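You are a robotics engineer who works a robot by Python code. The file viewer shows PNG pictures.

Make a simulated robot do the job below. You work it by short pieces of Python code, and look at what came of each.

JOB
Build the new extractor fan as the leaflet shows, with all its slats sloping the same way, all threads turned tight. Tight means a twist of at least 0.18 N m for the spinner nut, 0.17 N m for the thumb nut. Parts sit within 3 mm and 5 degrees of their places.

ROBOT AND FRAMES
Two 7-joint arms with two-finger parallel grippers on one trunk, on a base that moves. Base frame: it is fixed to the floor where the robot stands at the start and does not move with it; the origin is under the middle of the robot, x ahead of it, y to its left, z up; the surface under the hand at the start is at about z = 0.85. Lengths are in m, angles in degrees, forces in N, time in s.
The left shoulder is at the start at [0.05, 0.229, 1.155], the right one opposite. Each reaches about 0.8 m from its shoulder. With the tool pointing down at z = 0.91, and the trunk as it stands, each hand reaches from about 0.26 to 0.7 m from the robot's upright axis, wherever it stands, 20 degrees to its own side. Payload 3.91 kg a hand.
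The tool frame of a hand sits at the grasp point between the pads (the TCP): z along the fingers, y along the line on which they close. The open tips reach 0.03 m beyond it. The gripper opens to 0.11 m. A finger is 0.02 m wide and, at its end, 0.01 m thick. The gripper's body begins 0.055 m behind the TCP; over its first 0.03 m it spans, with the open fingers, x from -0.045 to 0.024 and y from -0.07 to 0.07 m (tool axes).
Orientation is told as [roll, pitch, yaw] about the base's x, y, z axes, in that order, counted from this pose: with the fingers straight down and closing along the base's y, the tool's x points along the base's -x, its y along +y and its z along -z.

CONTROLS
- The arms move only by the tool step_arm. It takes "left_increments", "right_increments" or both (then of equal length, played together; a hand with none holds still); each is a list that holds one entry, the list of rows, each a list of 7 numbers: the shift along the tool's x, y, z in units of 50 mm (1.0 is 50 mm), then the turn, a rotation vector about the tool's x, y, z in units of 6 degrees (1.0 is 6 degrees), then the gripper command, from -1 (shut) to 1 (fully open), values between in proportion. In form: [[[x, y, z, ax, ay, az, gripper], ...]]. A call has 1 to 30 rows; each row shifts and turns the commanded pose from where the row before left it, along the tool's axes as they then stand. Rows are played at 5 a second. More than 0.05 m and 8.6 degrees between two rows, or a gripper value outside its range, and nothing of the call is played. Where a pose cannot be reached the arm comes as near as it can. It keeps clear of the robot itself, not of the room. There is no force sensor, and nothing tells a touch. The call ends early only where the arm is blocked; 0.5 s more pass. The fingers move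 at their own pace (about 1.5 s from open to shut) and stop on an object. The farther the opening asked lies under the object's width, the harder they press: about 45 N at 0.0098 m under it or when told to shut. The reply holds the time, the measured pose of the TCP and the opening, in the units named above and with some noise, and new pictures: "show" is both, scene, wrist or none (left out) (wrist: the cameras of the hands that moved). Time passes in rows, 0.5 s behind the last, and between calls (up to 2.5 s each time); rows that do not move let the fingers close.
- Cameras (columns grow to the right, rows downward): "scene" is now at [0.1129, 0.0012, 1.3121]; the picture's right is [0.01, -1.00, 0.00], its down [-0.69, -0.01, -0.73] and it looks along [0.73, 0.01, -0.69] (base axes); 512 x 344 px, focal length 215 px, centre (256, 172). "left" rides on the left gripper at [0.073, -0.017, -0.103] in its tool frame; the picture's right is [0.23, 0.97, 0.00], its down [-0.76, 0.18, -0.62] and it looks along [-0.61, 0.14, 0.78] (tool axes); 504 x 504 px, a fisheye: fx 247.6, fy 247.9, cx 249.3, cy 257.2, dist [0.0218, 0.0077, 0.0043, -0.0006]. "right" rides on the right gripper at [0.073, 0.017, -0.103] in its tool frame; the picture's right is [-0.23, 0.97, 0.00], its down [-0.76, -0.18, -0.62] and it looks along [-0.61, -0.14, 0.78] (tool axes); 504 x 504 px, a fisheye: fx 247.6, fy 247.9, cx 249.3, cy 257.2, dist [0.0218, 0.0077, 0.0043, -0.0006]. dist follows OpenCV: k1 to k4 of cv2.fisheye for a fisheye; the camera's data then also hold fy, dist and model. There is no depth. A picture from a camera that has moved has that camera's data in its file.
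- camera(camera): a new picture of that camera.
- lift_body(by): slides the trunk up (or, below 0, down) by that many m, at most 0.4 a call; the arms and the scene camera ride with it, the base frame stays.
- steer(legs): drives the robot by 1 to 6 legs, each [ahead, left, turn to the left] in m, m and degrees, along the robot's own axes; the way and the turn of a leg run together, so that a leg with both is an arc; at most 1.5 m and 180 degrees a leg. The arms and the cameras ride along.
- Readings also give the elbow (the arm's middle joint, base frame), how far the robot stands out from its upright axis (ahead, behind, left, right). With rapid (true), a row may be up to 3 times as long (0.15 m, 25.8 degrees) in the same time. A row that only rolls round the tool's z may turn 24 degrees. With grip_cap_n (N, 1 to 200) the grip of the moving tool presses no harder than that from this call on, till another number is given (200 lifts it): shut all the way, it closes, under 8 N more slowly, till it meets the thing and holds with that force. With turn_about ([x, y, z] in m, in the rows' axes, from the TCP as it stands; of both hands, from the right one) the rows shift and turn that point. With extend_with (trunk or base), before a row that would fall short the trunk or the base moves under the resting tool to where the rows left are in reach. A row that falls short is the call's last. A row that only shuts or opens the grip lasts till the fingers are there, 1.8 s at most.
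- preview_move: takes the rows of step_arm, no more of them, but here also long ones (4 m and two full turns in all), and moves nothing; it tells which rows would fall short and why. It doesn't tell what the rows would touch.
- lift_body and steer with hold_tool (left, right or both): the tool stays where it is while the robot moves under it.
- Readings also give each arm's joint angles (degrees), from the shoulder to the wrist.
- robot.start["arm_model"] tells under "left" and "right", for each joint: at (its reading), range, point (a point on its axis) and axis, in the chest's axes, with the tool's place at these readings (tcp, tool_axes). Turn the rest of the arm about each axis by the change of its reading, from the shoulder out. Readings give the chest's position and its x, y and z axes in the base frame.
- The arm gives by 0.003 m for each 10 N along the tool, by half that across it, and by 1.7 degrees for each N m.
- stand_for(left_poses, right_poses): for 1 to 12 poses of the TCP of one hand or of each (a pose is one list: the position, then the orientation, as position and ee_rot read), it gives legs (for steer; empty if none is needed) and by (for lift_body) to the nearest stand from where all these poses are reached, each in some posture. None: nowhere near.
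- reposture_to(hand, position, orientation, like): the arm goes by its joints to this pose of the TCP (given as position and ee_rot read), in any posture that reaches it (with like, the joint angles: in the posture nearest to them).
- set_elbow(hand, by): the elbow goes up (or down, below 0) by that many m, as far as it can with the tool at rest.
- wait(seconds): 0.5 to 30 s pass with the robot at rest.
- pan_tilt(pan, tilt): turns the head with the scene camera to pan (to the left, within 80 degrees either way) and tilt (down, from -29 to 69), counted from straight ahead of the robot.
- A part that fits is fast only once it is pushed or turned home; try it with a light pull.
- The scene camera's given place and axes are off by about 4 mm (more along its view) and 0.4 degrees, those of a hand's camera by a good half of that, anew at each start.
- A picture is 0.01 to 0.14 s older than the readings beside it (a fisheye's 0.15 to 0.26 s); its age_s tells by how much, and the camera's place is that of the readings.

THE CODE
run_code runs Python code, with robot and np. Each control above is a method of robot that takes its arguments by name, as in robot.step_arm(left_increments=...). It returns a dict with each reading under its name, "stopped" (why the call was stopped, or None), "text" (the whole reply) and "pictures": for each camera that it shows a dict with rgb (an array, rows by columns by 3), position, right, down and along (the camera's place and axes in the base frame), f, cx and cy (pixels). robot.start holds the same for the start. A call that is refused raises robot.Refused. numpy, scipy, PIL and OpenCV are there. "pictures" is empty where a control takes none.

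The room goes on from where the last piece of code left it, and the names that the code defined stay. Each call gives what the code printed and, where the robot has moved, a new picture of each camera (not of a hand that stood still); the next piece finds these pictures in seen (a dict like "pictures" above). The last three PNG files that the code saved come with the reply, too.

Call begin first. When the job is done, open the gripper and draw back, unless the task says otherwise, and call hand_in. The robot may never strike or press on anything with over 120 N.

Request:
begin()

```text
The code runs in /workdir/runs/start0.
t: 0.0
left_position: [0.5215, 0.2293, 1.1756]
left_ee_rot: [0.0, 0.0, 0.1]
left_opening: 0.1099
left_joint angles: [110.1, 35.2, -83.0, 72.1, -79.3, 112.5, -139.8]
left_elbow: [0.297, 0.3928, 1.2464]
right_position: [0.3712, -0.1899, 1.1974]
right_ee_rot: [0.0, -0.1, -0.1]
right_opening: 0.1101
right_joint angles: [113.1, 45.1, -73.7, 106.4, -62.9, 115.2, -110.2]
right_elbow: [0.2624, -0.4364, 1.2504]
trunk travel left (down, up): [-0.375, 0.128]
robot x, y, heading: [-0.0021, -0.0011, 0.2]
stands out: [0.569, 0.295, 0.457, 0.502]
chest position: [0.0003, 0.0003, 1.155]
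chest axes: [[1.0, 0.0, 0.0], [0.0, 1.0, 0.0], [0.0, 0.0, 1.0]]
head pan, tilt: [0.8, 43.2]
at 0 s; pictures: scene, right, left
```

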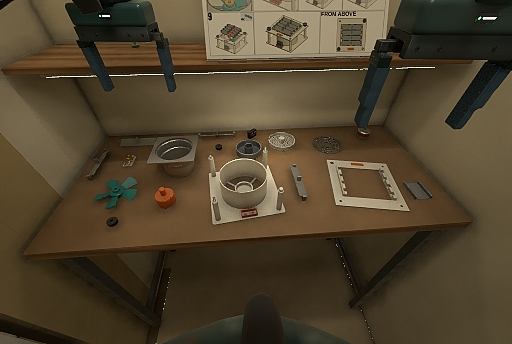

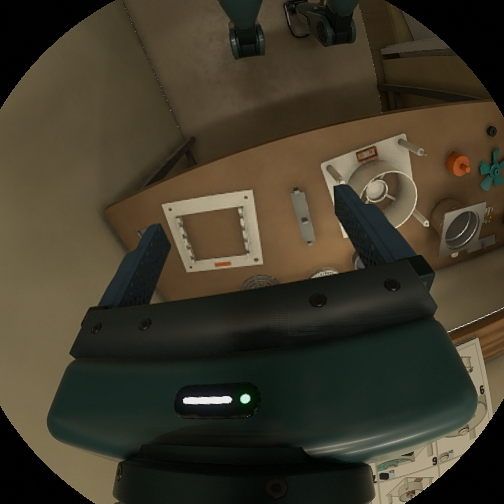

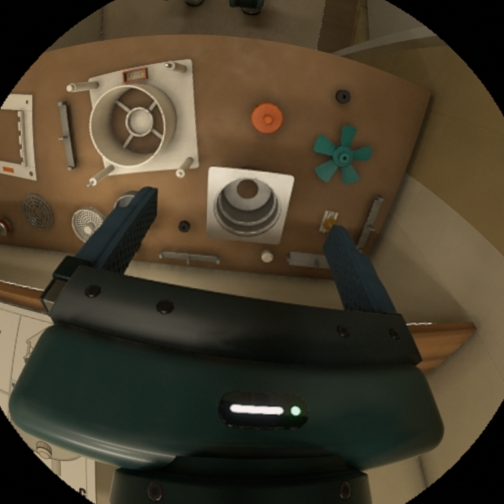

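```python
from PIL import Image
import cv2, pprint
def save(pic,name,scale=1,crop=None):
    a=pic['rgb'] if isinstance(pic,dict) else pic
    im=Image.fromarray(a)
    if crop: im=im.crop(crop)
    if scale!=1: im=im.resize((int(im.width*scale),int(im.height*scale)),Image.LANCZOS)
    im.save(name)
pprint.pprint({k:v for k,v in robot.start.items() if k not in('pictures','text')})
print({k:{a:b for a,b in v.items() if a!='rgb'} for k,v in robot.start['pictures'].items()})
save(robot.start['pictures']['scene'],'s0.png',3)
r=robot.pan_tilt(pan=-10,tilt=0)
save(r['pictures']['scene'],'s1.png',3)
```

```text
{'arm_model': {'left': {'at': [110.1,
                               35.21,
                               -82.95,
                               72.14,
                               -79.25,
                               112.52,
                               -139.83],
                        'axis': [[0.0, -1.0, 0.0],
                                 [-0.3437, 0.0, 0.9391],
                                 [-0.7673, -0.5766, -0.2808],
                                 [0.4076, -0.1003, -0.9077],
                                 [-0.7066, 0.595, -0.383],
                                 [0.6443, 0.7648, -0.0006],
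                                 [0.0004, 0.0004, 1.0]],
                        'point': [[0.05, 0.1646, 0.0],
                                  [0.05, 0.229, 0.0],
                                  [0.1214, 0.2826, 0.0261],
                                  [0.2978, 0.3915, 0.0933],
                                  [0.3772, 0.3504, 0.1335],
                                  [0.5213, 0.229, 0.2116],
                                  [0.5213, 0.2289, 0.1566]],
                        'range': [[-66.0, 170.0],
                                  [-23.0, 147.0],
                                  [-147.0, 147.0],
                                  [2.0, 144.0],
                                  [-164.0, 164.0],
                                  [-115.0, 115.0],
                                  [-172.0, 172.0]],
                        'slides': [False,
                                   False,
                                   False,
                                   False,
                                   False,
                                   False,
                                   False],
                        'tcp': [0.5212, 0.2289, 0.0216],
                        'tool_axes': [[-1.0, -0.001, 0.0004],
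                                      [-0.001, 1.0, -0.0004],
                                      [-0.0004, -0.0004, -1.0]]},
               'right': {'at': [113.06,
                                45.13,
                                -73.72,
                                106.37,
                                -62.86,
                                115.16,
                                -110.18],
                         'axis': [[0.0, -1.0, 0.0],
                                  [0.3917, 0.0, -0.9201],
                                  [0.6491, -0.7088, 0.2763],
                                  [-0.5588, -0.1977, 0.8054],
                                  [0.3123, 0.8495, 0.4253],
                                  [-0.9386, 0.3451, 0.0],
                                  [0.0, 0.0001, -1.0]],
                         'point': [[0.05, -0.1646, 0.0],
                                   [0.05, -0.229, 0.0],
                                   [0.1104, -0.2949, 0.0257],
                                   [0.2615, -0.4352, 0.0962],
                                   [0.3069, -0.3634, 0.1452],
                                   [0.3706, -0.1901, 0.232],
                                   [0.3706, -0.1901, 0.177]],
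                         'range': [[-66.0, 170.0],
                                   [-23.0, 147.0],
                                   [-147.0, 147.0],
                                   [2.0, 144.0],
                                   [-164.0, 164.0],
                                   [-115.0, 115.0],
                                   [-172.0, 172.0]],
                         'slides': [False,
                                    False,
                                    False,
                                    False,
                                    False,
                                    False,
                                    False],
                         'tcp': [0.3706, -0.1901, 0.042],
                         'tool_axes': [[-1.0, 0.0001, 0.0],
                                       [0.0001, 1.0, 0.0001],
                                       [0.0, 0.0001, -1.0]]}},
 'chest axes': [[1.0, 0.0, 0.0], [0.0, 1.0, 0.0], [0.0, 0.0, 1.0]],
 'chest position': [0.0003, 0.0003, 1.155],
 'head pan, tilt': [0.8, 43.2],
 'left_ee_rot': [0.0, 0.0, 0.1],
 'left_elbow': [0.297, 0.3928, 1.2464],
 'left_joint angles': [110.1, 35.2, -83.0, 72.1, -79.3, 112.5, -139.8],
 'left_opening': 0.1099,
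 'left_position': [0.5215, 0.2293, 1.1756],
 'right_ee_rot': [0.0, -0.1, -0.1],
 'right_elbow': [0.2624, -0.4364, 1.2504],
 'right_joint angles': [113.1, 45.1, -73.7, 106.4, -62.9, 115.2, -110.2],
 'right_opening': 0.1101,
 'right_position': [0.3712, -0.1899, 1.1974],
 'robot x, y, heading': [-0.0021, -0.0011, 0.2],
 'stands out': [0.569, 0.295, 0.457, 0.502],
 'stopped': None,
 't': 0.0,
 'trunk travel left (down, up)': [-0.375, 0.128]}
{'scene': {'position': array([1.1290e-01, 1.2000e-03, 1.3121e+00]), 'right': array([ 0.0143, -0.9999,  0.    ]), 'down': array([-0.685 , -0.0098, -0.7285]), 'along': array([ 0.7284,  0.0104, -0.685 ]), 'f': 214.9, 'cx': 256.0, 'cy': 172.0, 'age_s': 0.038}, 'right': {'position': array([ 0.2976, -0.174 ,  1.3   ]), 'right': array([2.265e-01, 9.740e-01, 4.000e-04]), 'down': array([ 0.7613, -0.1772,  0.6238]), 'along': array([ 0.6076, -0.141 , -0.7816]), 'f': 247.6, 'cx': 249.3, 'cy': 257.2, 'fy': 247.9, 'dist': array([ 0.0218,  0.0077,  0.0043, -0.0006]), 'model': 'fisheye', 'age_s': 0.209}, 'left': {'position': array([0.4486, 0.212 , 1.2802]), 'right': array([-2.277e-01,  9.737e-01,  6.000e-04]), 'down': array([0.7617, 0.1777, 0.6231]), 'along': array([ 0.6067,  0.1423, -0.7822]), 'f': 247.6, 'cx': 249.3, 'cy': 257.2, 'fy': 247.9, 'dist': array([ 0.0218,  0.0077,  0.0043, -0.0006]), 'model': 'fisheye', 'age_s': 0.202}}
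at 2 s; pictures: scene, s0.png, s1.png
```

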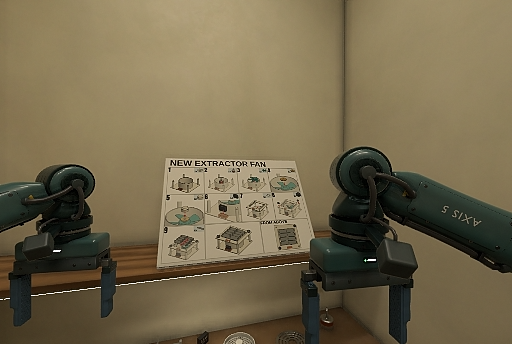

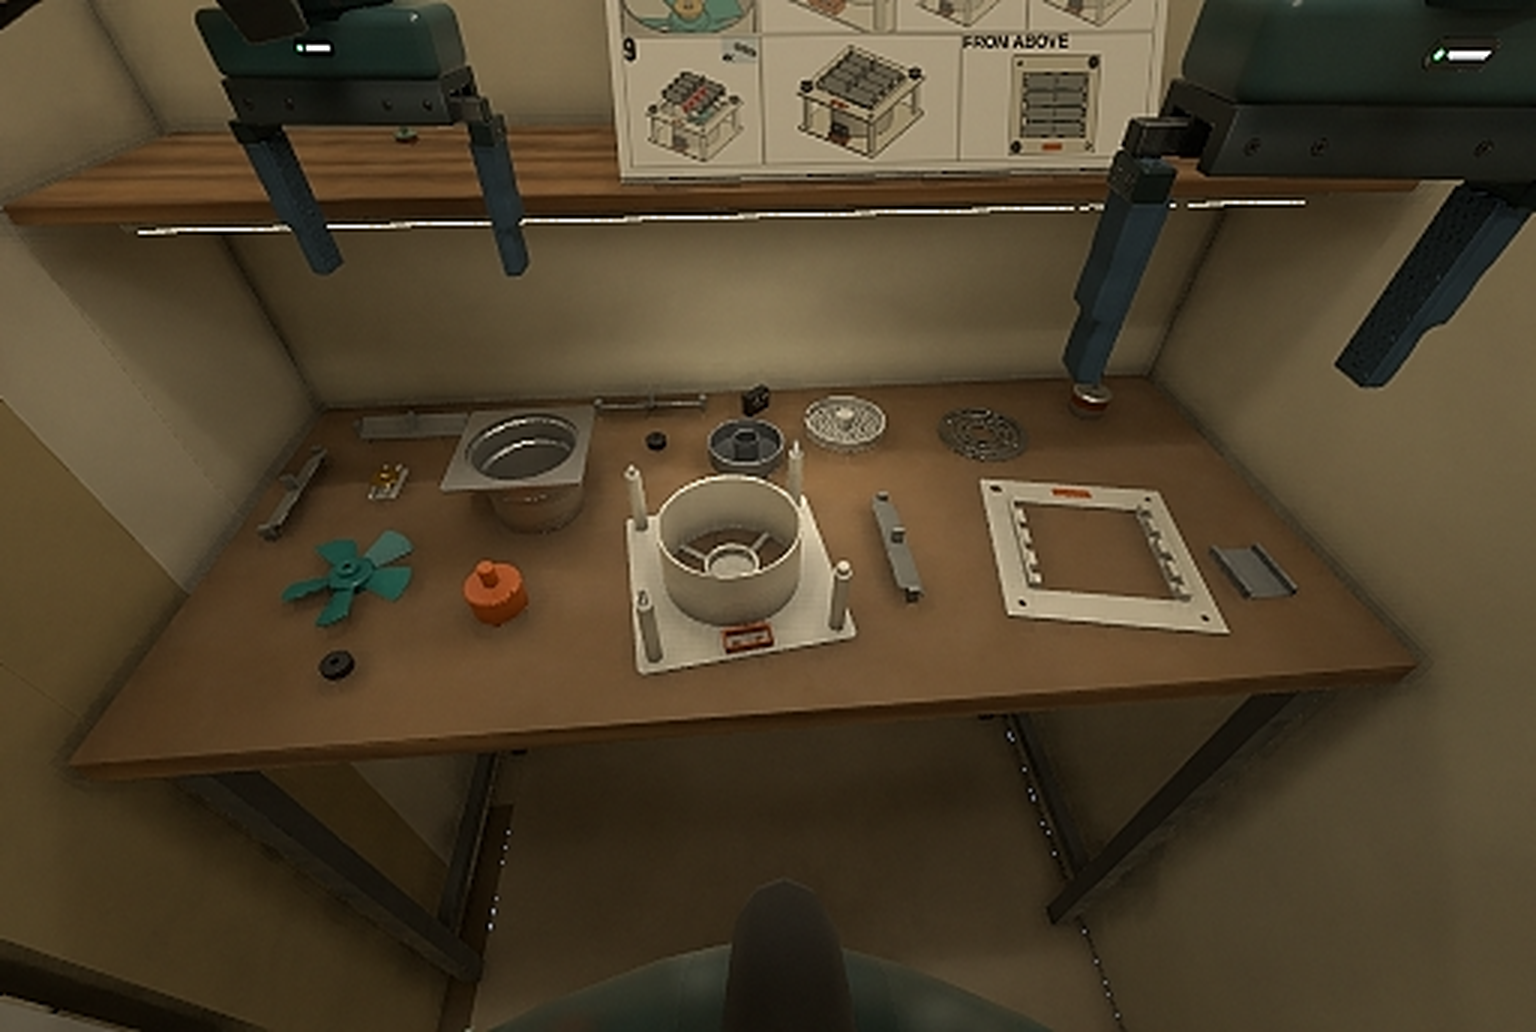

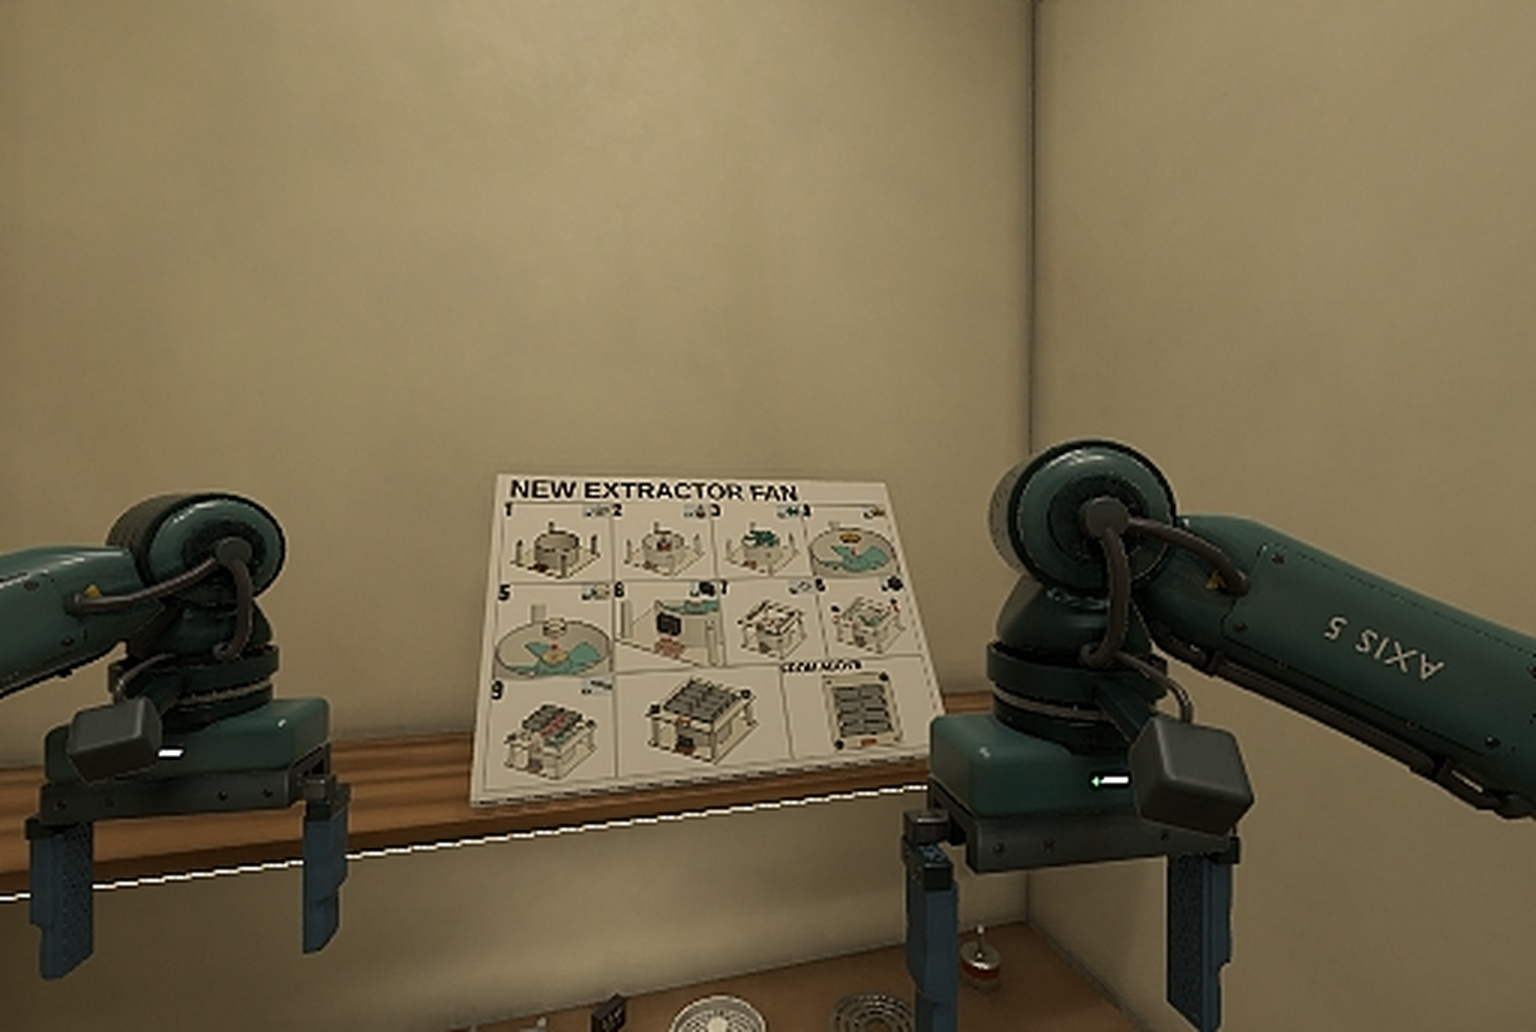

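```python
lib = r'''
import numpy as np, cv2
from PIL import Image, ImageDraw
from scipy.spatial.transform import Rotation as Rot
R0=np.diag([-1.,1,-1])
def rpy2R(rpy): return Rot.from_euler('xyz',rpy,degrees=True).as_matrix()@R0
def R2rpy(R): return Rot.from_matrix(R@R0.T).as_euler('xyz',degrees=True)
def camR(p):
    M=np.array([p['right'],p['down'],p['along']],float).T
    u,s,vt=np.linalg.svd(M); return u@vt
def proj(p,X):
    X=np.asarray(X,float); sh=X.shape[:-1]
    c=(X.reshape(-1,3)-p['position'])@camR(p)
    if p.get('model')=='fisheye':
        r=np.hypot(c[:,0],c[:,1])+1e-12; th=np.arctan2(r,c[:,2]); k=p['dist']
        td=th*(1+k[0]*th**2+k[1]*th**4+k[2]*th**6+k[3]*th**8)
        u=p['f']*td*c[:,0]/r+p['cx']; v=p['fy']*td*c[:,1]/r+p['cy']
    else:
        z=np.where(c[:,2]>1e-6,c[:,2],1e-6)
        u=p['f']*c[:,0]/z+p['cx']; v=p['f']*c[:,1]/z+p['cy']
    return np.stack([u,v],-1).reshape(sh+(2,))
def ray(p,uv):
    uv=np.asarray(uv,float); sh=uv.shape[:-1]; uv=uv.reshape(-1,2)
    x=(uv[:,0]-p['cx'])/p['f']; y=(uv[:,1]-p['cy'])/p.get('fy',p['f'])
    if p.get('model')=='fisheye':
        td=np.hypot(x,y)+1e-12; th=td.copy(); k=p['dist']
        for _ in range(12): th=td/(1+k[0]*th**2+k[1]*th**4+k[2]*th**6+k[3]*th**8)
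        d=np.stack([np.sin(th)*x/td,np.sin(th)*y/td,np.cos(th)],-1)
    else:
        d=np.stack([x,y,np.ones_like(x)],-1); d/=np.linalg.norm(d,axis=1,keepdims=True)
    return (d@camR(p).T).reshape(sh+(3,))
def onz(p,uv,z):
    d=ray(p,uv); t=(z-p['position'][2])/d[...,2]
    return p['position']+d*t[...,None]
def tri(obs):
    A=np.zeros((3,3)); b=np.zeros(3)
    for p,uv in obs:
        d=ray(p,uv); M=np.eye(3)-np.outer(d,d); A+=M; b+=M@p['position']
    X=np.linalg.solve(A,b)
    return X,[float(np.round(np.linalg.norm(proj(p,X)-np.array(uv)),2)) for p,uv in obs]
def sample(p,X):
    uv=proj(p,X).astype(np.float32)
    return cv2.remap(p['rgb'],uv[...,0],uv[...,1],cv2.INTER_CUBIC)
def gain(a,g=None):
    a=a.astype(np.float32)
    if g is None: g=235/max(np.percentile(a,99.5),1)
    return (255*np.clip(a*g/255,0,1)**0.8).astype(np.uint8)
def ortho(p,c,z,half,n=700,grid=0.01,g=None,marks=()):
    """top view, up = +x, right = -y"""
    s=np.linspace(half,-half,n)
    X=np.zeros((n,n,3)); X[...,0]=c[0]+s[:,None]; X[...,1]=c[1]+s[None,:]; X[...,2]=z
    im=Image.fromarray(gain(sample(p,X),g)); d=ImageDraw.Draw(im,'RGBA')
    k=(n-1)/(2*half)
    if grid:
        for x in np.arange(np.ceil((c[0]-half)/grid),np.floor((c[0]+half)/grid)+1)*grid:
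            v=(c[0]+half-x)*k; d.line([(0,v),(n,v)],fill=(0,255,255,45)); d.text((1,v-10),'%.3f'%x,fill=(255,255,0,255))
        for y in np.arange(np.ceil((c[1]-half)/grid),np.floor((c[1]+half)/grid)+1)*grid:
            u=(c[1]+half-y)*k; d.line([(u,0),(u,n)],fill=(0,255,255,45)); d.text((u+1,n-12),'%.3f'%y,fill=(255,255,0,255))
    for m in marks:
        u=(c[1]+half-m[1])*k; v=(c[0]+half-m[0])*k
        d.line([(u-5,v),(u+5,v)],fill=(255,0,0,255)); d.line([(u,v-5),(u,v+5)],fill=(255,0,0,255))
        if len(m)>2:
            r=m[2]*k; d.ellipse([u-r,v-r,u+r,v+r],outline=(255,0,0,200))
    return im
def look(p,X,fov,n=700,up=(0,0,1),g=None):
    """virtual pinhole view from the camera toward X; returns a pic dict"""
    a=np.array(X,float)-p['position']; a/=np.linalg.norm(a)
    r=np.cross(a,up); r/=np.linalg.norm(r); dn=np.cross(a,r)
    f=n/2/np.tan(np.radians(fov/2))
    u,v=np.meshgrid(np.arange(n)-n/2,np.arange(n)-n/2)
    D=a+r*(u/f)[...,None]+dn*(v/f)[...,None]
    return dict(rgb=gain(sample(p,p['position']+D),g),position=p['position'],right=r,down=dn,along=a,f=f,cx=n/2,cy=n/2)
def hcat(ims,name=None):
    ims=[Image.fromarray(i['rgb']) if isinstance(i,dict) else (Image.fromarray(i) if isinstance(i,np.ndarray) else i) for i in ims]
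    W=sum(i.width for i in ims); H=max(i.height for i in ims); o=Image.new('RGB',(W,H)); x=0
    for i in ims: o.paste(i,(x,0)); x+=i.width
    if name: o.save(name)
    return o
def vcat(ims,name=None):
    W=max(i.width for i in ims); H=sum(i.height for i in ims); o=Image.new('RGB',(W,H)); y=0
    for i in ims: o.paste(i,(0,y)); y+=i.height
    if name: o.save(name)
    return o
'''
open('lib.py','w').write(lib); exec(lib)
np.set_printoptions(precision=4,suppress=True,linewidth=160)
P0=robot.start['pictures']; P1=seen['scene']
ortho(P0['scene'],(0.6,0.0),0.85,0.62,1500,0.05).crop((0,380,1500,1500-380)).save('a.png')
print(onz(P0['scene'],[[256,131],[256,240],[24,255],[472,221],[107,136],[384,126]],0.85))
hcat([look(P0['right'],(0.7,0.0,1.15),70),look(P0['left'],(0.7,0.0,1.15),90)],'b.png')
```

```text
[[ 0.8399  0.0116  0.85  ]
 [ 0.3712  0.0049  0.85  ]
 [ 0.3273  0.5205  0.85  ]
 [ 0.4314 -0.54    0.85  ]
 [ 0.7968  0.5801  0.85  ]
 [ 0.8846 -0.508   0.85  ]]
at 2 s; pictures: a.png, b.png
```

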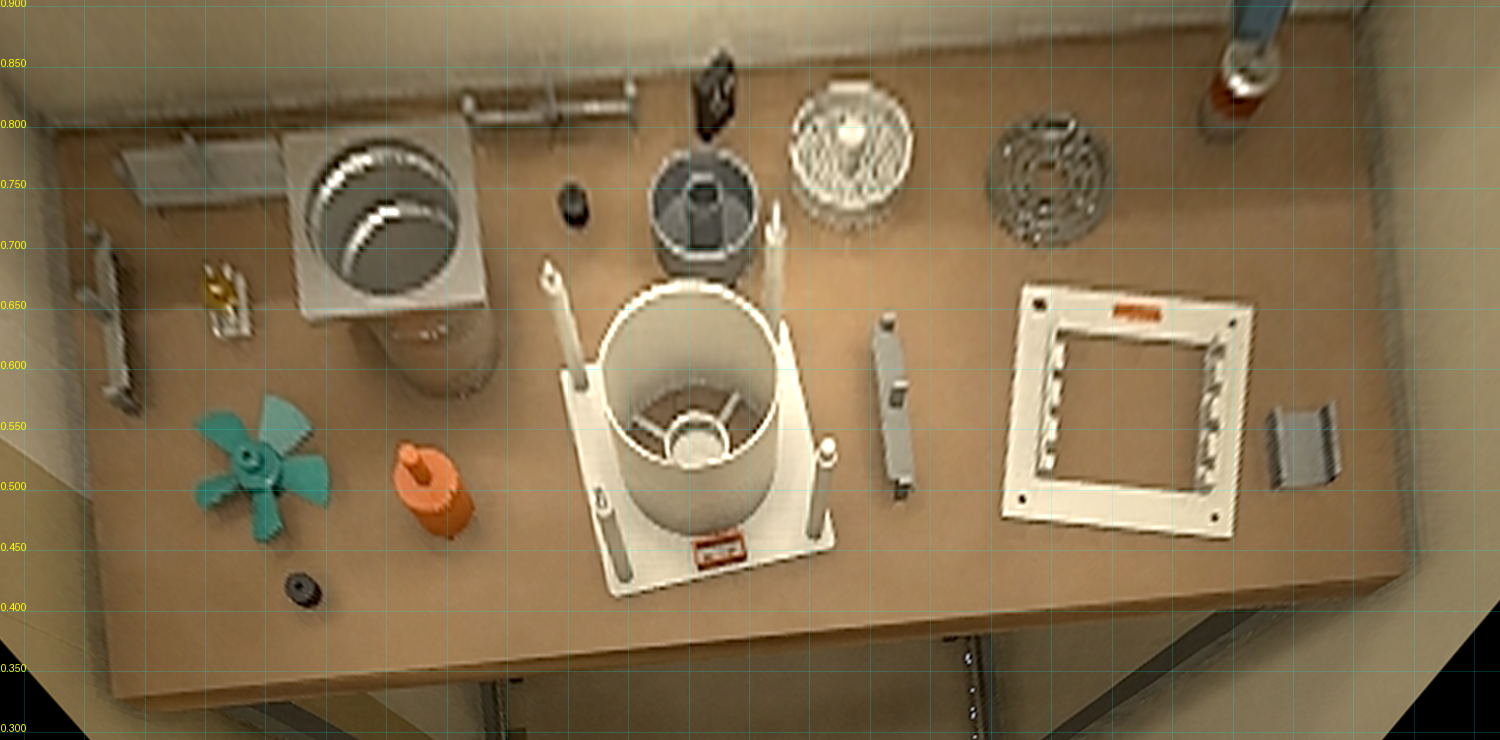

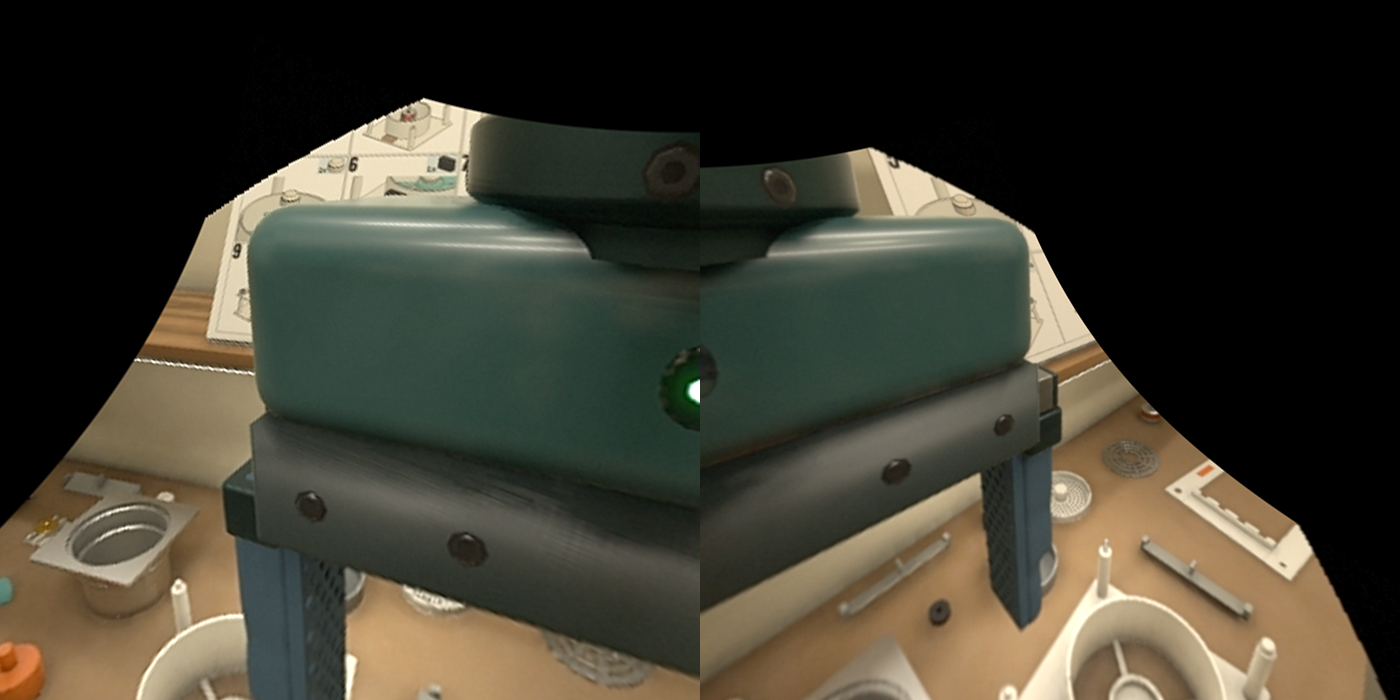

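```python
vr=look(P0['right'],(0.7,0.0,1.15),70)
X,e=tri([(P0['scene'],(207.3,60.3)),(vr,(207,338)),(P1,(157.3,268))]); print(X,e)
print('BR',onz(P0['scene'],(385.5,57.5),X[2]))
print('shelf edge',onz(P0['scene'],[(3,69),(207,66),(470,61)],X[2]-0.003))
for uv in [(166.3,158.3),(295.5,161)]:
    d=ray(P1,uv); print([P1['position']+d*t/d[0] for t in (0.62,0.66,0.70)])
```

```text
[0.6487 0.1218 1.1603] [0.27, 1.02, 0.58]
BR [ 0.6763 -0.2989  1.1603]
shelf edge [[ 0.5921  0.5506  1.1573]
 [ 0.6181  0.1168  1.1573]
 [ 0.6626 -0.4902  1.1573]]
[array([0.7391, 0.1232, 1.4189]), array([0.7791, 0.1321, 1.4213]), array([0.8191, 0.1411, 1.4237])]
[array([ 0.7391, -0.2468,  1.4148]), array([ 0.7791, -0.2617,  1.417 ]), array([ 0.8191, -0.2766,  1.4191])]
at 2 s; pictures: none, as the robot has not moved
```

```python
lib2 = r'''
CAMOFF={'left':np.array([0.073,-0.017,-0.103]),'right':np.array([0.073,0.017,-0.103])}
def upd(r):
    global last
    last=r; return r
def meas(h,r=None):
    r=r or last
    return np.array(r[h+'_position'],float),rpy2R(r[h+'_ee_rot'])
def sync(h): CMD[h]=meas(h)
def g_of(w): return float(np.clip(w/0.11*2-1,-1,1))
def mkrows(p,R,targets,step,astep,g):
    rows=[]; poses=[]
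    for (p1,R1) in targets:
        p1=np.array(p1,float)
        rv=Rot.from_matrix(R.T@R1).as_rotvec()
        n=max(1,int(np.ceil(max(np.linalg.norm(p1-p)/step,np.degrees(np.linalg.norm(rv))/astep)-1e-6)))
        dp=(p1-p)/n; dR=Rot.from_rotvec(rv/n).as_matrix()
        for i in range(n):
            rows.append([float(v) for v in list(R.T@dp/0.05)+list(np.degrees(rv/n)/6)+[g]])
            p=p+dp; R=R@dR; poses.append((p,R))
    return rows,poses
def status(h,tag=''):
    p,R=meas(h); pc,Rc=CMD[h]
    print(tag,h,'t=%.0f'%last['t'],'pos',p,'rpy',np.array(last[h+'_ee_rot']),'open',last[h+'_opening'],'err mm',np.round((p-pc)*1000,1),'deg',np.round(np.degrees(Rot.from_matrix(R@Rc.T).as_rotvec()),1),'J',last[h+'_joint angles'],'elb',last[h+'_elbow'], ('STOP '+str(last['stopped'])) if last['stopped'] else '')
class Halt(Exception): pass
def play(h,rows,poses,show=None,quiet=False,halt=True,**kw):
    for i in range(0,len(rows),30):
        k=dict(kw); k[h+'_increments']=[rows[i:i+30]]
        if show and i+30>=len(rows): k['show']=show
        r=upd(robot.step_arm(**k))
        CMD[h]=poses[min(i+30,len(rows))-1]
        if r['stopped']:
            status(h,'!!'); print(r['text'][:600]); sync(h)
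            if halt: raise Halt(r['stopped'])
            return r
    if not quiet: status(h)
    return r
def toR(o): 
    o=np.array(o,float); return o if o.shape==(3,3) else rpy2R(o)
def move(h,p=None,o=None,step=0.03,astep=7,w=None,d=None,**kw):
    p0,Rc=CMD[h]
    if w is not None: GR[h]=g_of(w)
    p1=p0 if p is None else np.array(p,float)
    if d is not None: p1=p1+np.array(d,float)
    R1=Rc if o is None else toR(o)
    rows,poses=mkrows(p0,Rc,[(p1,R1)],step,astep,GR[h])
    return play(h,rows,poses,**kw)
def path(h,T,step=0.03,astep=7,**kw):
    p0,Rc=CMD[h]
    rows,poses=mkrows(p0,Rc,[(p,toR(o)) for p,o in T],step,astep,GR[h])
    return play(h,rows,poses,**kw)
def prev(h,T,step=0.045,astep=8):
    p0,Rc=CMD[h]
    rows,poses=mkrows(p0,Rc,[(p,toR(o)) for p,o in T],step,astep,GR[h])
    if len(rows)>30: rows,poses=mkrows(p0,Rc,[(p,toR(o)) for p,o in T],step*3,astep*3,GR[h])
    r=robot.preview_move(**{h+'_increments':[rows]}); print(r['text'][:700]); return r
def grip(h,w,n=2,**kw):
    GR[h]=g_of(w)
    return play(h,[[0,0,0,0,0,0,GR[h]]]*n,[CMD[h]]*n,**kw)
def snap(c):
    r=robot.camera(camera=c)
    return r['pictures'][c]
def tcp_for_cam(h,cam,o): return np.array(cam,float)-toR(o)@CAMOFF[h]
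'''
open('lib2.py','w').write(lib2); exec(lib2)
last=robot.start; CMD={}; GR={'left':1.0,'right':1.0}
sync('left'); sync('right')
o=(0,-50,0); p=tcp_for_cam('right',(0.44,-0.10,1.40),o); print(p)
prev('right',[(p,o)])
```

```text
[ 0.5658 -0.117   1.3897]
every row is in reach
at 2 s; pictures: scene
```

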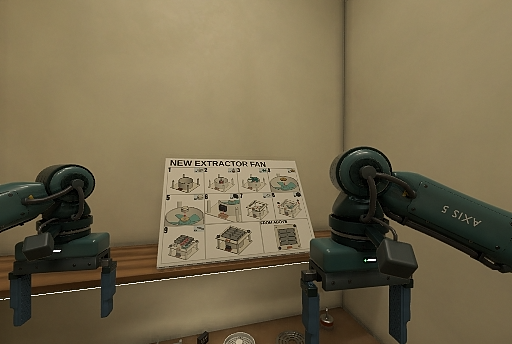

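```python
move('right',p,o)
robot.wait(seconds=0.5)
L0=snap('right')
v=look(L0,(0.72,-0.085,1.29),90,1200); save(v,'a.png')
```

```text
right t=4 pos [ 0.5654 -0.1157  1.3884] rpy [ -0.1 -49.9   0.1] open 0.1101 err mm [-0.4  1.3 -1.3] deg [-0.1  0.1  0. ] J [133.0, 21.5, -88.5, 69.2, -95.7, 86.8, -132.2] elb [0.2677, -0.324, 1.357]
at 4 s; pictures: scene, right, a.png
```

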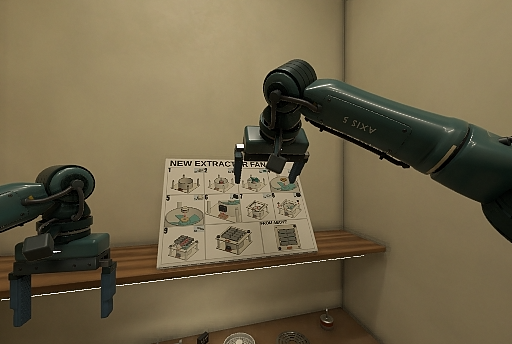

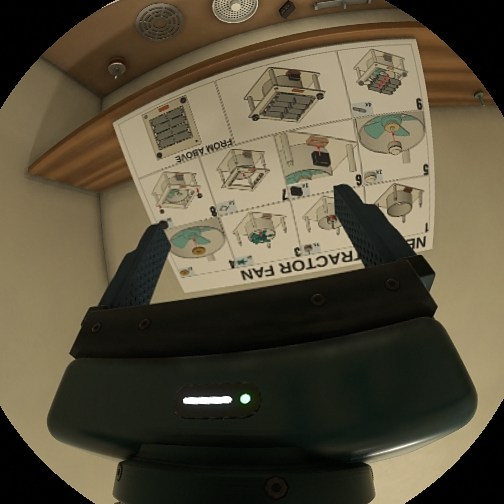

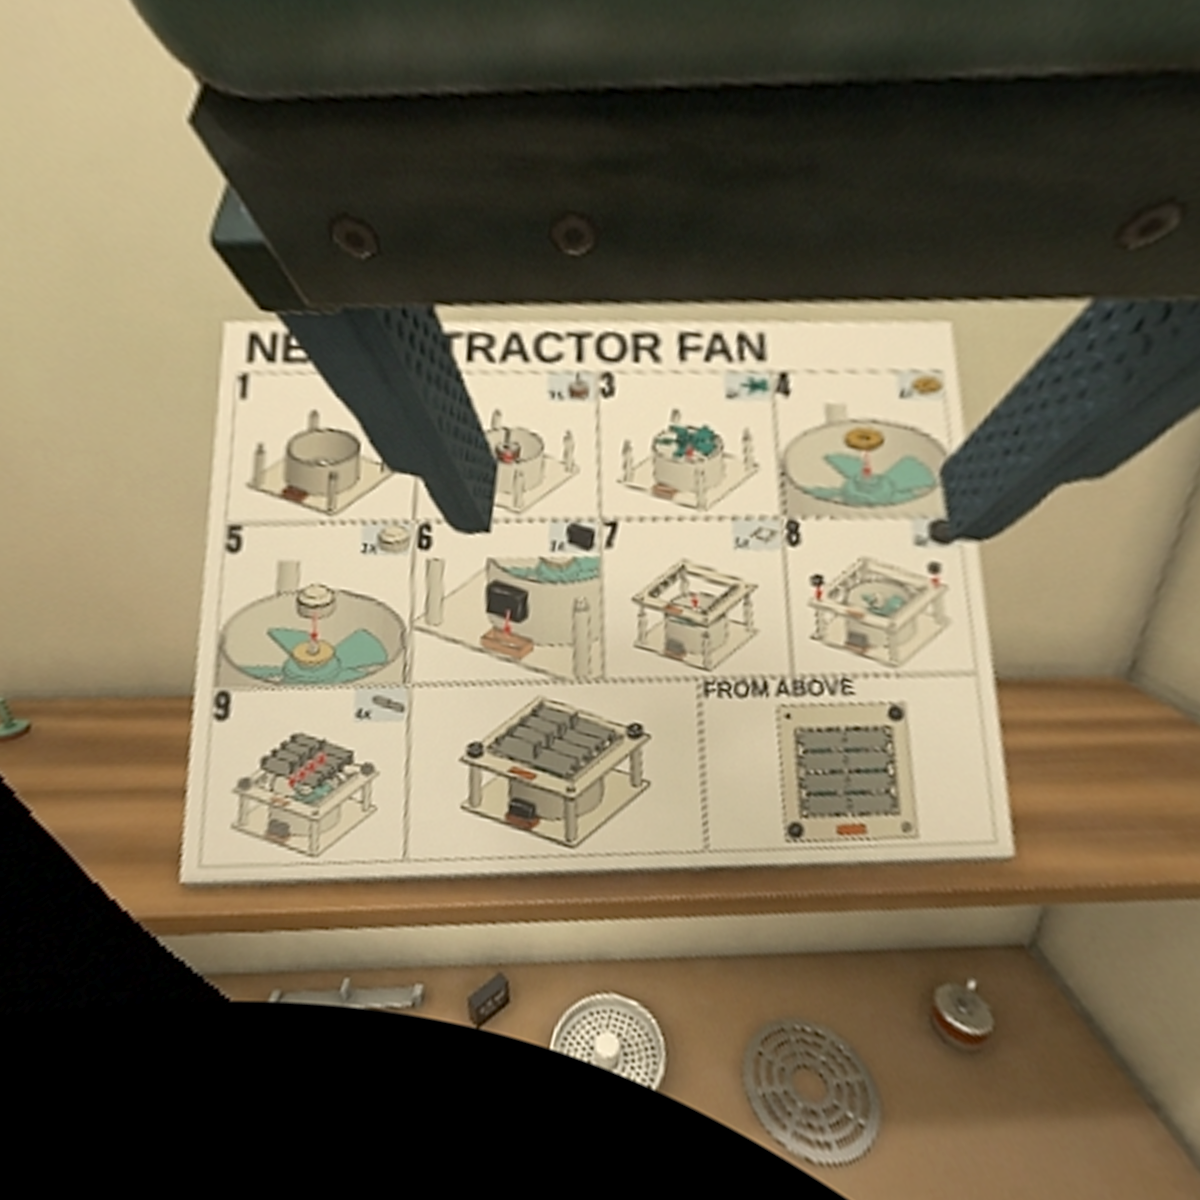

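```python
P2=seen['scene']
cs={}
for n,a,b in [('TL',(223,321),(166.3,158.3)),('TR',(950,322),(295.5,161)),('BL',(181,882),(157.3,267.3)),('BR',(1014,857),(317.5,250))]:
    cs[n],e=tri([(v,a),(P2,b)]); print(n,cs[n],e)
```

```text
TL [0.8074 0.1383 1.4239] [0.0, 0.0]
TR [ 0.8365 -0.2832  1.4223] [2.56, 0.39]
BL [0.6578 0.1242 1.1572] [1.99, 0.42]
BR [ 0.695  -0.2997  1.16  ] [6.79, 1.08]
at 4 s; pictures: none, as the robot has not moved
```

```python
BL=np.array([0.655,0.124,1.159]); ex=np.array([0.033,-0.423,0]); ex/=np.linalg.norm(ex)
ey=np.array([0.148,0.0115,0.264]); ey-=ex*(ey@ex); ey/=np.linalg.norm(ey); nn=np.cross(ex,ey); print(nn)
def leaf(p,a0,a1,b0,b1,k=4000):
    A,B=np.meshgrid(np.linspace(a0,a1,int((a1-a0)*k)),np.linspace(b1,b0,int((b1-b0)*k)))
    return Image.fromarray(gain(sample(p,BL+A[...,None]*ex+B[...,None]*ey)))
o=(0,-55,4.5); LP={}
for (a,b) in [(0.11,0.22),(0.31,0.22),(0.31,0.135),(0.11,0.135),(0.07,0.06),(0.21,0.06),(0.34,0.06)]:
    cam=BL+a*ex+(b)*ey+nn*0.172
    move('right',tcp_for_cam('right',cam,o),o,quiet=True); robot.wait(seconds=0.5)
    LP[(a,b)]=snap('right')
status('right')
vcat([hcat([leaf(LP[(0.11,0.22)],0,0.215,0.17,0.28),leaf(LP[(0.31,0.22)],0.21,0.425,0.17,0.28)]),
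hcat([leaf(LP[(0.11,0.135)],0,0.215,0.085,0.19),leaf(LP[(0.31,0.135)],0.21,0.425,0.085,0.19)])],'a.png')
hcat([leaf(LP[(0.07,0.06)],0,0.13,0,0.11,6500),leaf(LP[(0.21,0.06)],0.13,0.27,0.0,0.11,6500)],'b.png')
leaf(LP[(0.34,0.06)],0.27,0.42,0,0.11,7000).save('c.png')
```

```text
[-0.869  -0.0678  0.4901]
 right t=18 pos [ 0.5799 -0.2906  1.2742] rpy [  0.1 -52.2   2.5] open 0.1101 err mm [-108.6  -59.2  -22.1] deg [-0.1  2.8 -1.9] J [123.8, 53.6, -92.8, 92.0, -100.3, 71.6, -141.5] elb [0.2164, -0.468, 1.2651]
at 19 s; pictures: scene, right, a.png, b.png, c.png
```

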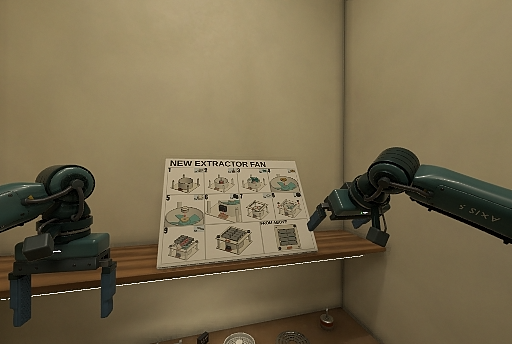

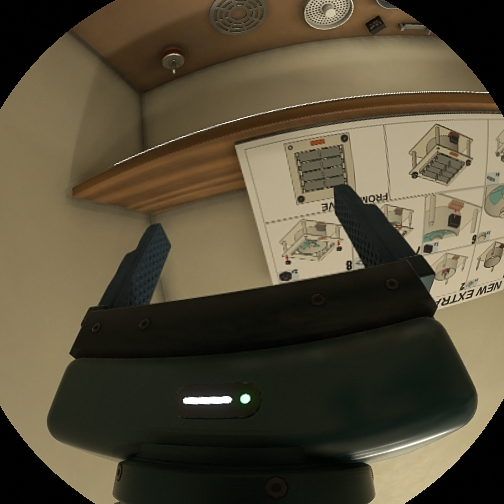

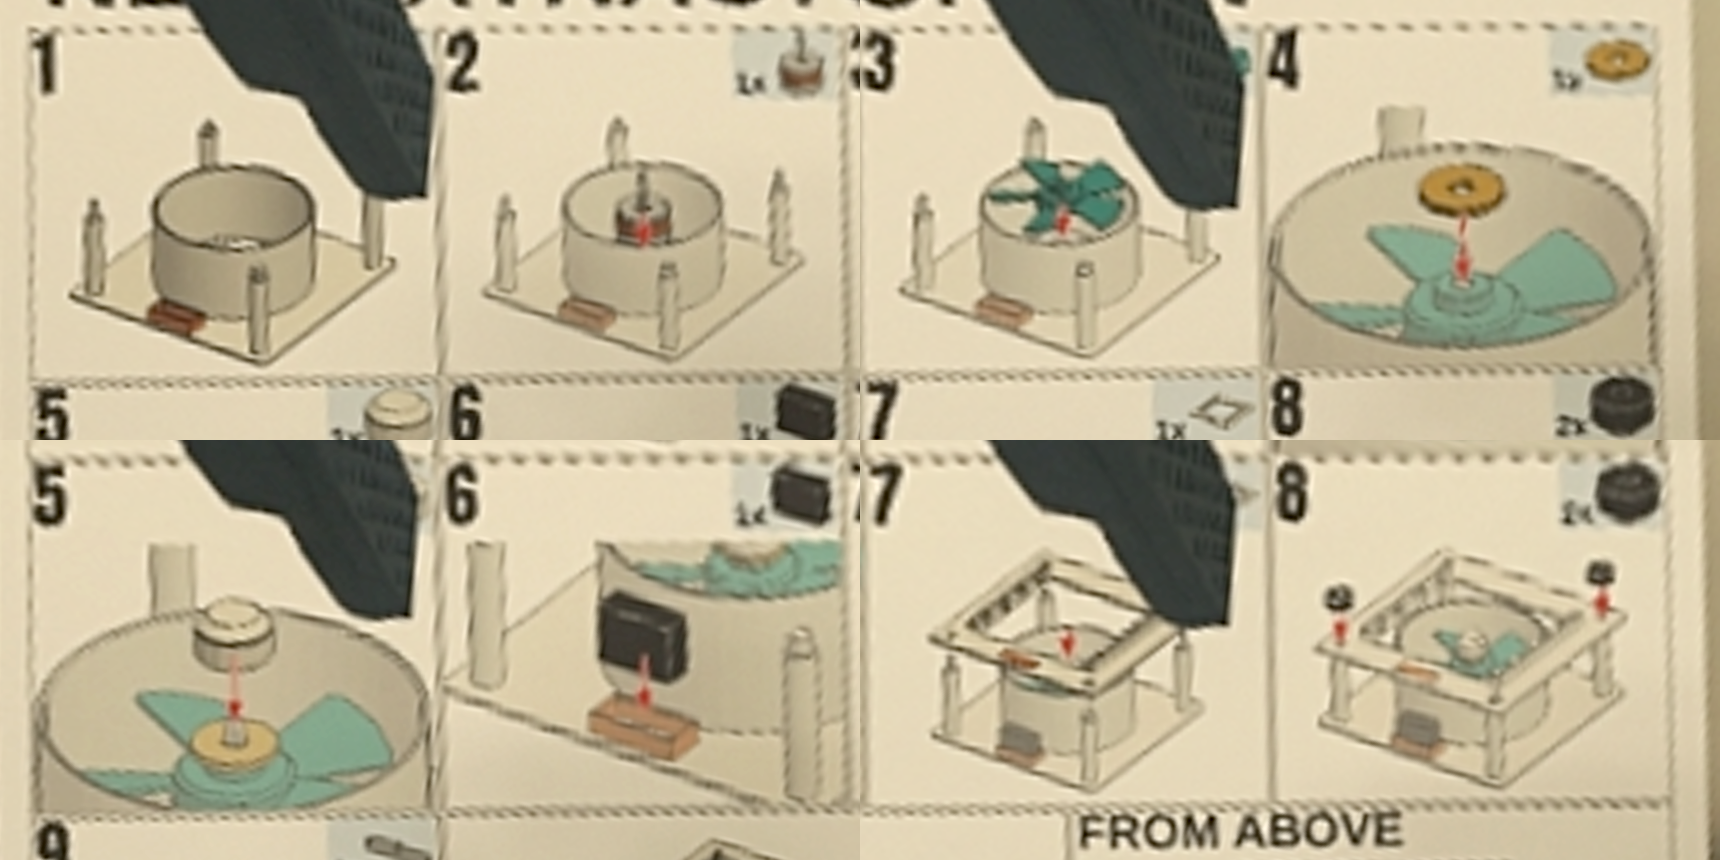

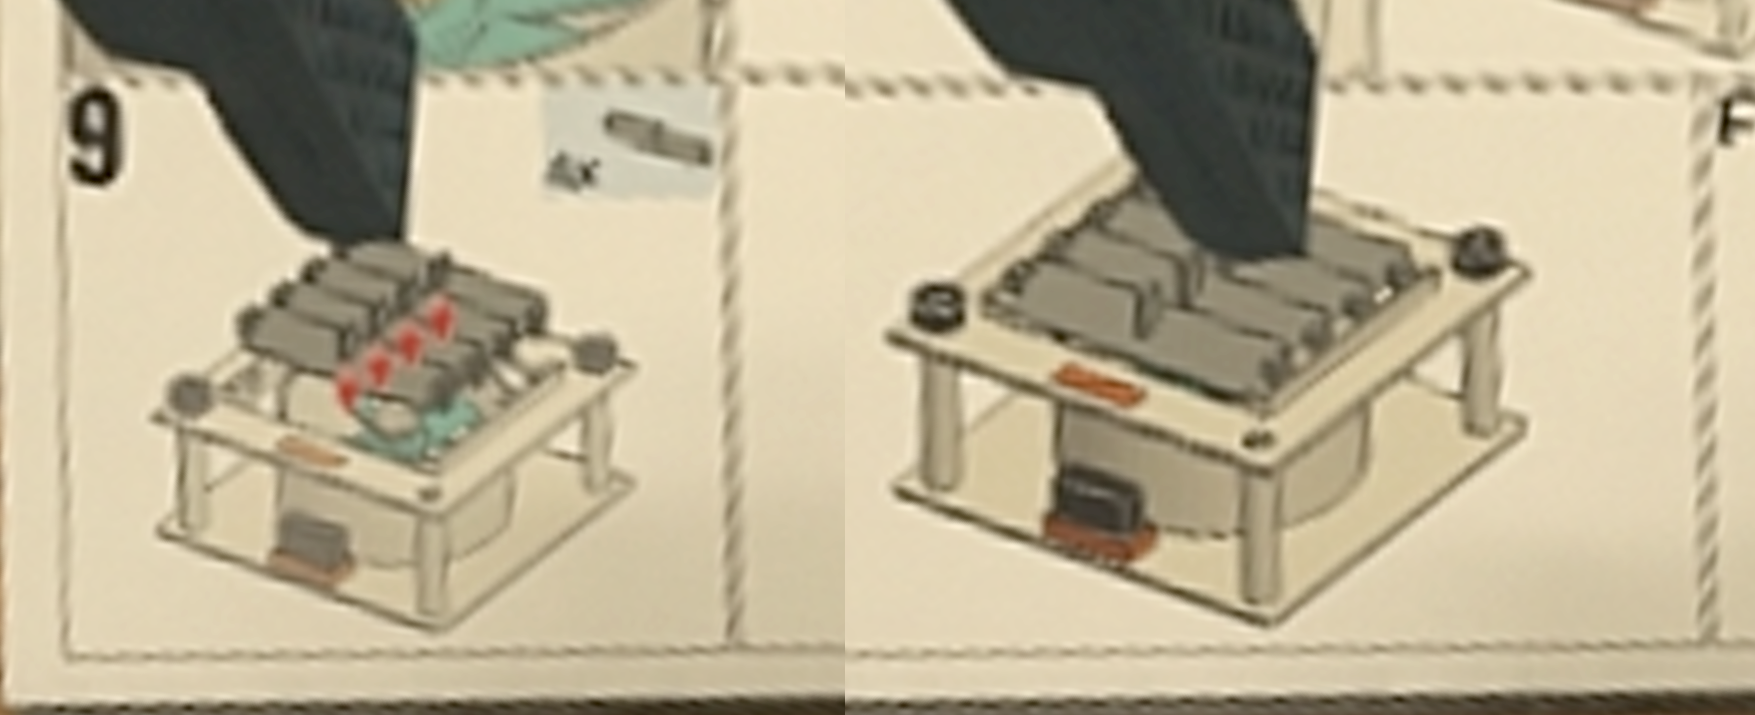

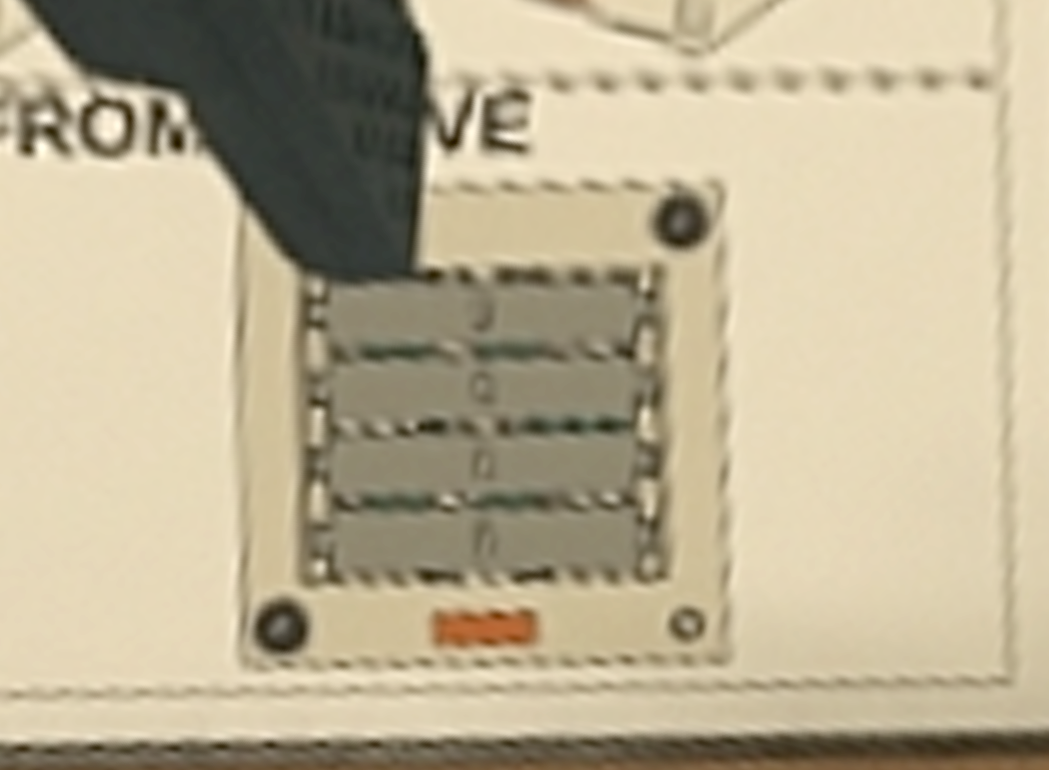

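```python
print(last['text']); print(last.keys())
for (a,b),p in LP.items(): print((a,b),p['position'],p['position']-(BL+a*ex+b*ey+nn*0.172))
sync('right')
r=prev('right',[(tcp_for_cam('right',BL+0.11*ex+0.22*ey+nn*0.172,o),o)]); print({k:v for k,v in r.items() if k!='pictures'})
```

```text
t: 18.2
left_position: [0.5216, 0.2293, 1.1756]
left_ee_rot: [0.0, 0.0, 0.1]
left_opening: 0.1099
left_joint angles: [110.0, 35.3, -83.0, 72.2, -79.3, 112.5, -139.8]
left_elbow: [0.2974, 0.3919, 1.2489]
right_position: [0.5799, -0.2906, 1.2742]
right_ee_rot: [0.1, -52.2, 2.5]
right_opening: 0.1101
right_joint angles: [123.8, 53.6, -92.8, 92.0, -100.3, 71.6, -141.5]
right_elbow: [0.2164, -0.468, 1.2651]
right joints allow a turn about the tool's z of: [310.0, -30.0]
trunk travel left (down, up): [-0.375, 0.128]
robot x, y, heading: [-0.0021, -0.0011, 0.2]
stands out: [0.613, 0.295, 0.457, 0.53]
chest position: [0.0, 0.0004, 1.1557]
chest axes: [[1.0, 0.0, 0.0], [0.0, 1.0, 0.0], [0.0, 0.0, 1.0]]
head pan, tilt: [-10.0, 0.0]
dict_keys(['stopped', 'text', 't', 'left_position', 'left_ee_rot', 'left_opening', 'left_joint angles', 'left_elbow', 'right_position', 'right_ee_rot', 'right_opening', 'right_joint angles', 'right_elbow', "right joints allow a turn about the tool's z of", 'trunk travel left (down, up)', 'robot x, y, heading', 'stands out', 'chest position', 'chest axes', 'head pan, tilt', 'pictures'])
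(0.11, 0.22) [ 0.5288 -0.0475  1.4163] [-0.0928 -0.0586 -0.0188]
(0.31, 0.22) [ 0.5377 -0.2455  1.415 ] [-0.0994 -0.0572 -0.0201]
(0.31, 0.135) [ 0.49   -0.2485  1.343 ] [-0.1056 -0.0569 -0.018 ]
(0.11, 0.135) [ 0.4843 -0.0471  1.3429] [-0.0958 -0.0549 -0.0181]
(0.07, 0.06) [ 0.4423 -0.0105  1.2803] [-0.098  -0.0553 -0.0153]
(0.21, 0.06) [ 0.4498 -0.1496  1.2787] [-0.1014 -0.0549 -0.0169]
(0.34, 0.06) [ 0.4528 -0.2793  1.2798] [-0.1085 -0.055  -0.0158]
right hand would fall short: row 7, 8, 9 (row 7: joint 4 at its end (1 is at the shoulder); short by 0.037 m and 0.0 degrees; no clear posture reaches the last pose from here; it does with the base 0.2 m ahead and 0.0 to the left; with extend_with the robot looks for a place from which the rows are in reach)
{'stopped': None, 'text': 'right hand would fall short: row 7, 8, 9 (row 7: joint 4 at its end (1 is at the shoulder); short by 0.037 m and 0.0 degrees; no clear posture reaches the last pose from here; it does with the base 0.2 m ahead and 0.0 to the left; with extend_with the robot looks for a place from which the rows are in reach)', 'right hand would fall short': 'row 7, 8, 9 (row 7: joint 4 at its end (1 is at the shoulder); short by 0.037 m and 0.0 degrees; no clear posture reaches the last pose from here; it does with the base 0.2 m ahead and 0.0 to the left; with extend_with the robot looks for a place from which the rows are in reach)'}
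at 19 s; pictures: scene
```

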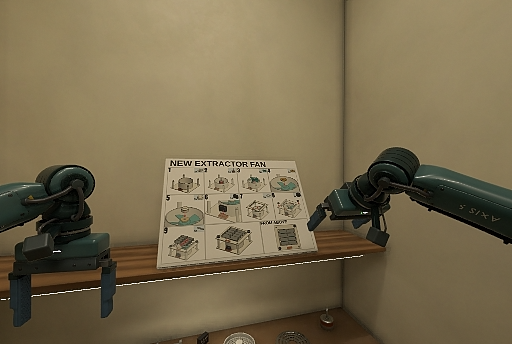

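```python
lib3=r'''
KNOWN=set(['stopped','text','t','trunk travel left (down, up)','robot x, y, heading','stands out','chest position','chest axes','head pan, tilt','pictures']+[h+k for h in('left','right') for k in ('_position','_ee_rot','_opening','_joint angles','_elbow'," joints allow a turn about the tool's z of")])
def play(h,rows,poses,show=None,quiet=False,halt=True,check=True,tol=0.005,**kw):
    for i in range(0,len(rows),30):
        k=dict(kw); k[h+'_increments']=[rows[i:i+30]]
        if check and any(any(abs(x)>1e-9 for x in r[:6]) for r in rows[i:i+30]):
            pv=robot.preview_move(**{h+'_increments':[rows[i:i+30]]})
            if 'every row is in reach' not in pv['text']:
                print('PREVIEW:',pv['text']); raise Halt('preview')
        if show and i+30>=len(rows): k['show']=show
        r=upd(robot.step_arm(**k))
        CMD[h]=poses[min(i+30,len(rows))-1]
        odd={a:b for a,b in r.items() if a not in KNOWN}
        if odd: print('ODD',odd)
        e=np.linalg.norm(meas(h)[0]-CMD[h][0])
        if r['stopped'] or e>tol:
            status(h,'!!')
            if r['stopped'] or e>0.012: print(r['text'][:200]); sync(h)
            if halt: raise Halt(str(r['stopped']))
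            return r
    if not quiet: status(h)
    return r
def shot(h,wait=0.5):
    if wait: upd(robot.wait(seconds=wait))
    return snap(h)
'''
open('lib3.py','w').write(lib3); exec(lib3)
o=(0,-50,4.5)
for (a,b) in [(0.35,0.065),(0.22,0.065),(0.09,0.065)]:
    cam=BL+a*ex+(b)*ey+nn*0.178
    move('right',tcp_for_cam('right',cam,o),o); 
    LP[(a,b)]=shot('right')
leaf(LP[(0.09,0.065)],0,0.13,0,0.11,8000).save('a.png')
leaf(LP[(0.22,0.065)],0.13,0.27,0.0,0.11,8000).save('b.png')
leaf(LP[(0.35,0.065)],0.27,0.42,0,0.11,8000).save('c.png')
```

```text
right t=20 pos [ 0.6868 -0.2407  1.2933] rpy [ -0.1 -50.2   4.1] open 0.1101 err mm [0.7 0.9 0.7] deg [-0.  -0.2 -0.5] J [118.4, 30.2, -91.2, 56.8, -96.6, 68.3, -155.1] elb [0.2943, -0.3671, 1.2887] 
 right t=22 pos [ 0.6772 -0.1128  1.2935] rpy [ -0.1 -50.3   4.4] open 0.1101 err mm [ 1.2 -0.8  0.9] deg [-0.  -0.3 -0.2] J [120.0, 16.5, -93.7, 56.0, -98.7, 69.4, -141.6] elb [0.3117, -0.3004, 1.3068] 
 right t=24 pos [0.668  0.019  1.2929] rpy [ -0.2 -50.2   4.5] open 0.1101 err mm [2.2 1.4 0.3] deg [-0.1 -0.2 -0.2] J [120.0, -4.4, -93.5, 39.3, -99.3, 71.1, -137.7] elb [0.3183, -0.185, 1.3087]
at 24 s; pictures: scene, right, a.png, b.png, c.png
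```

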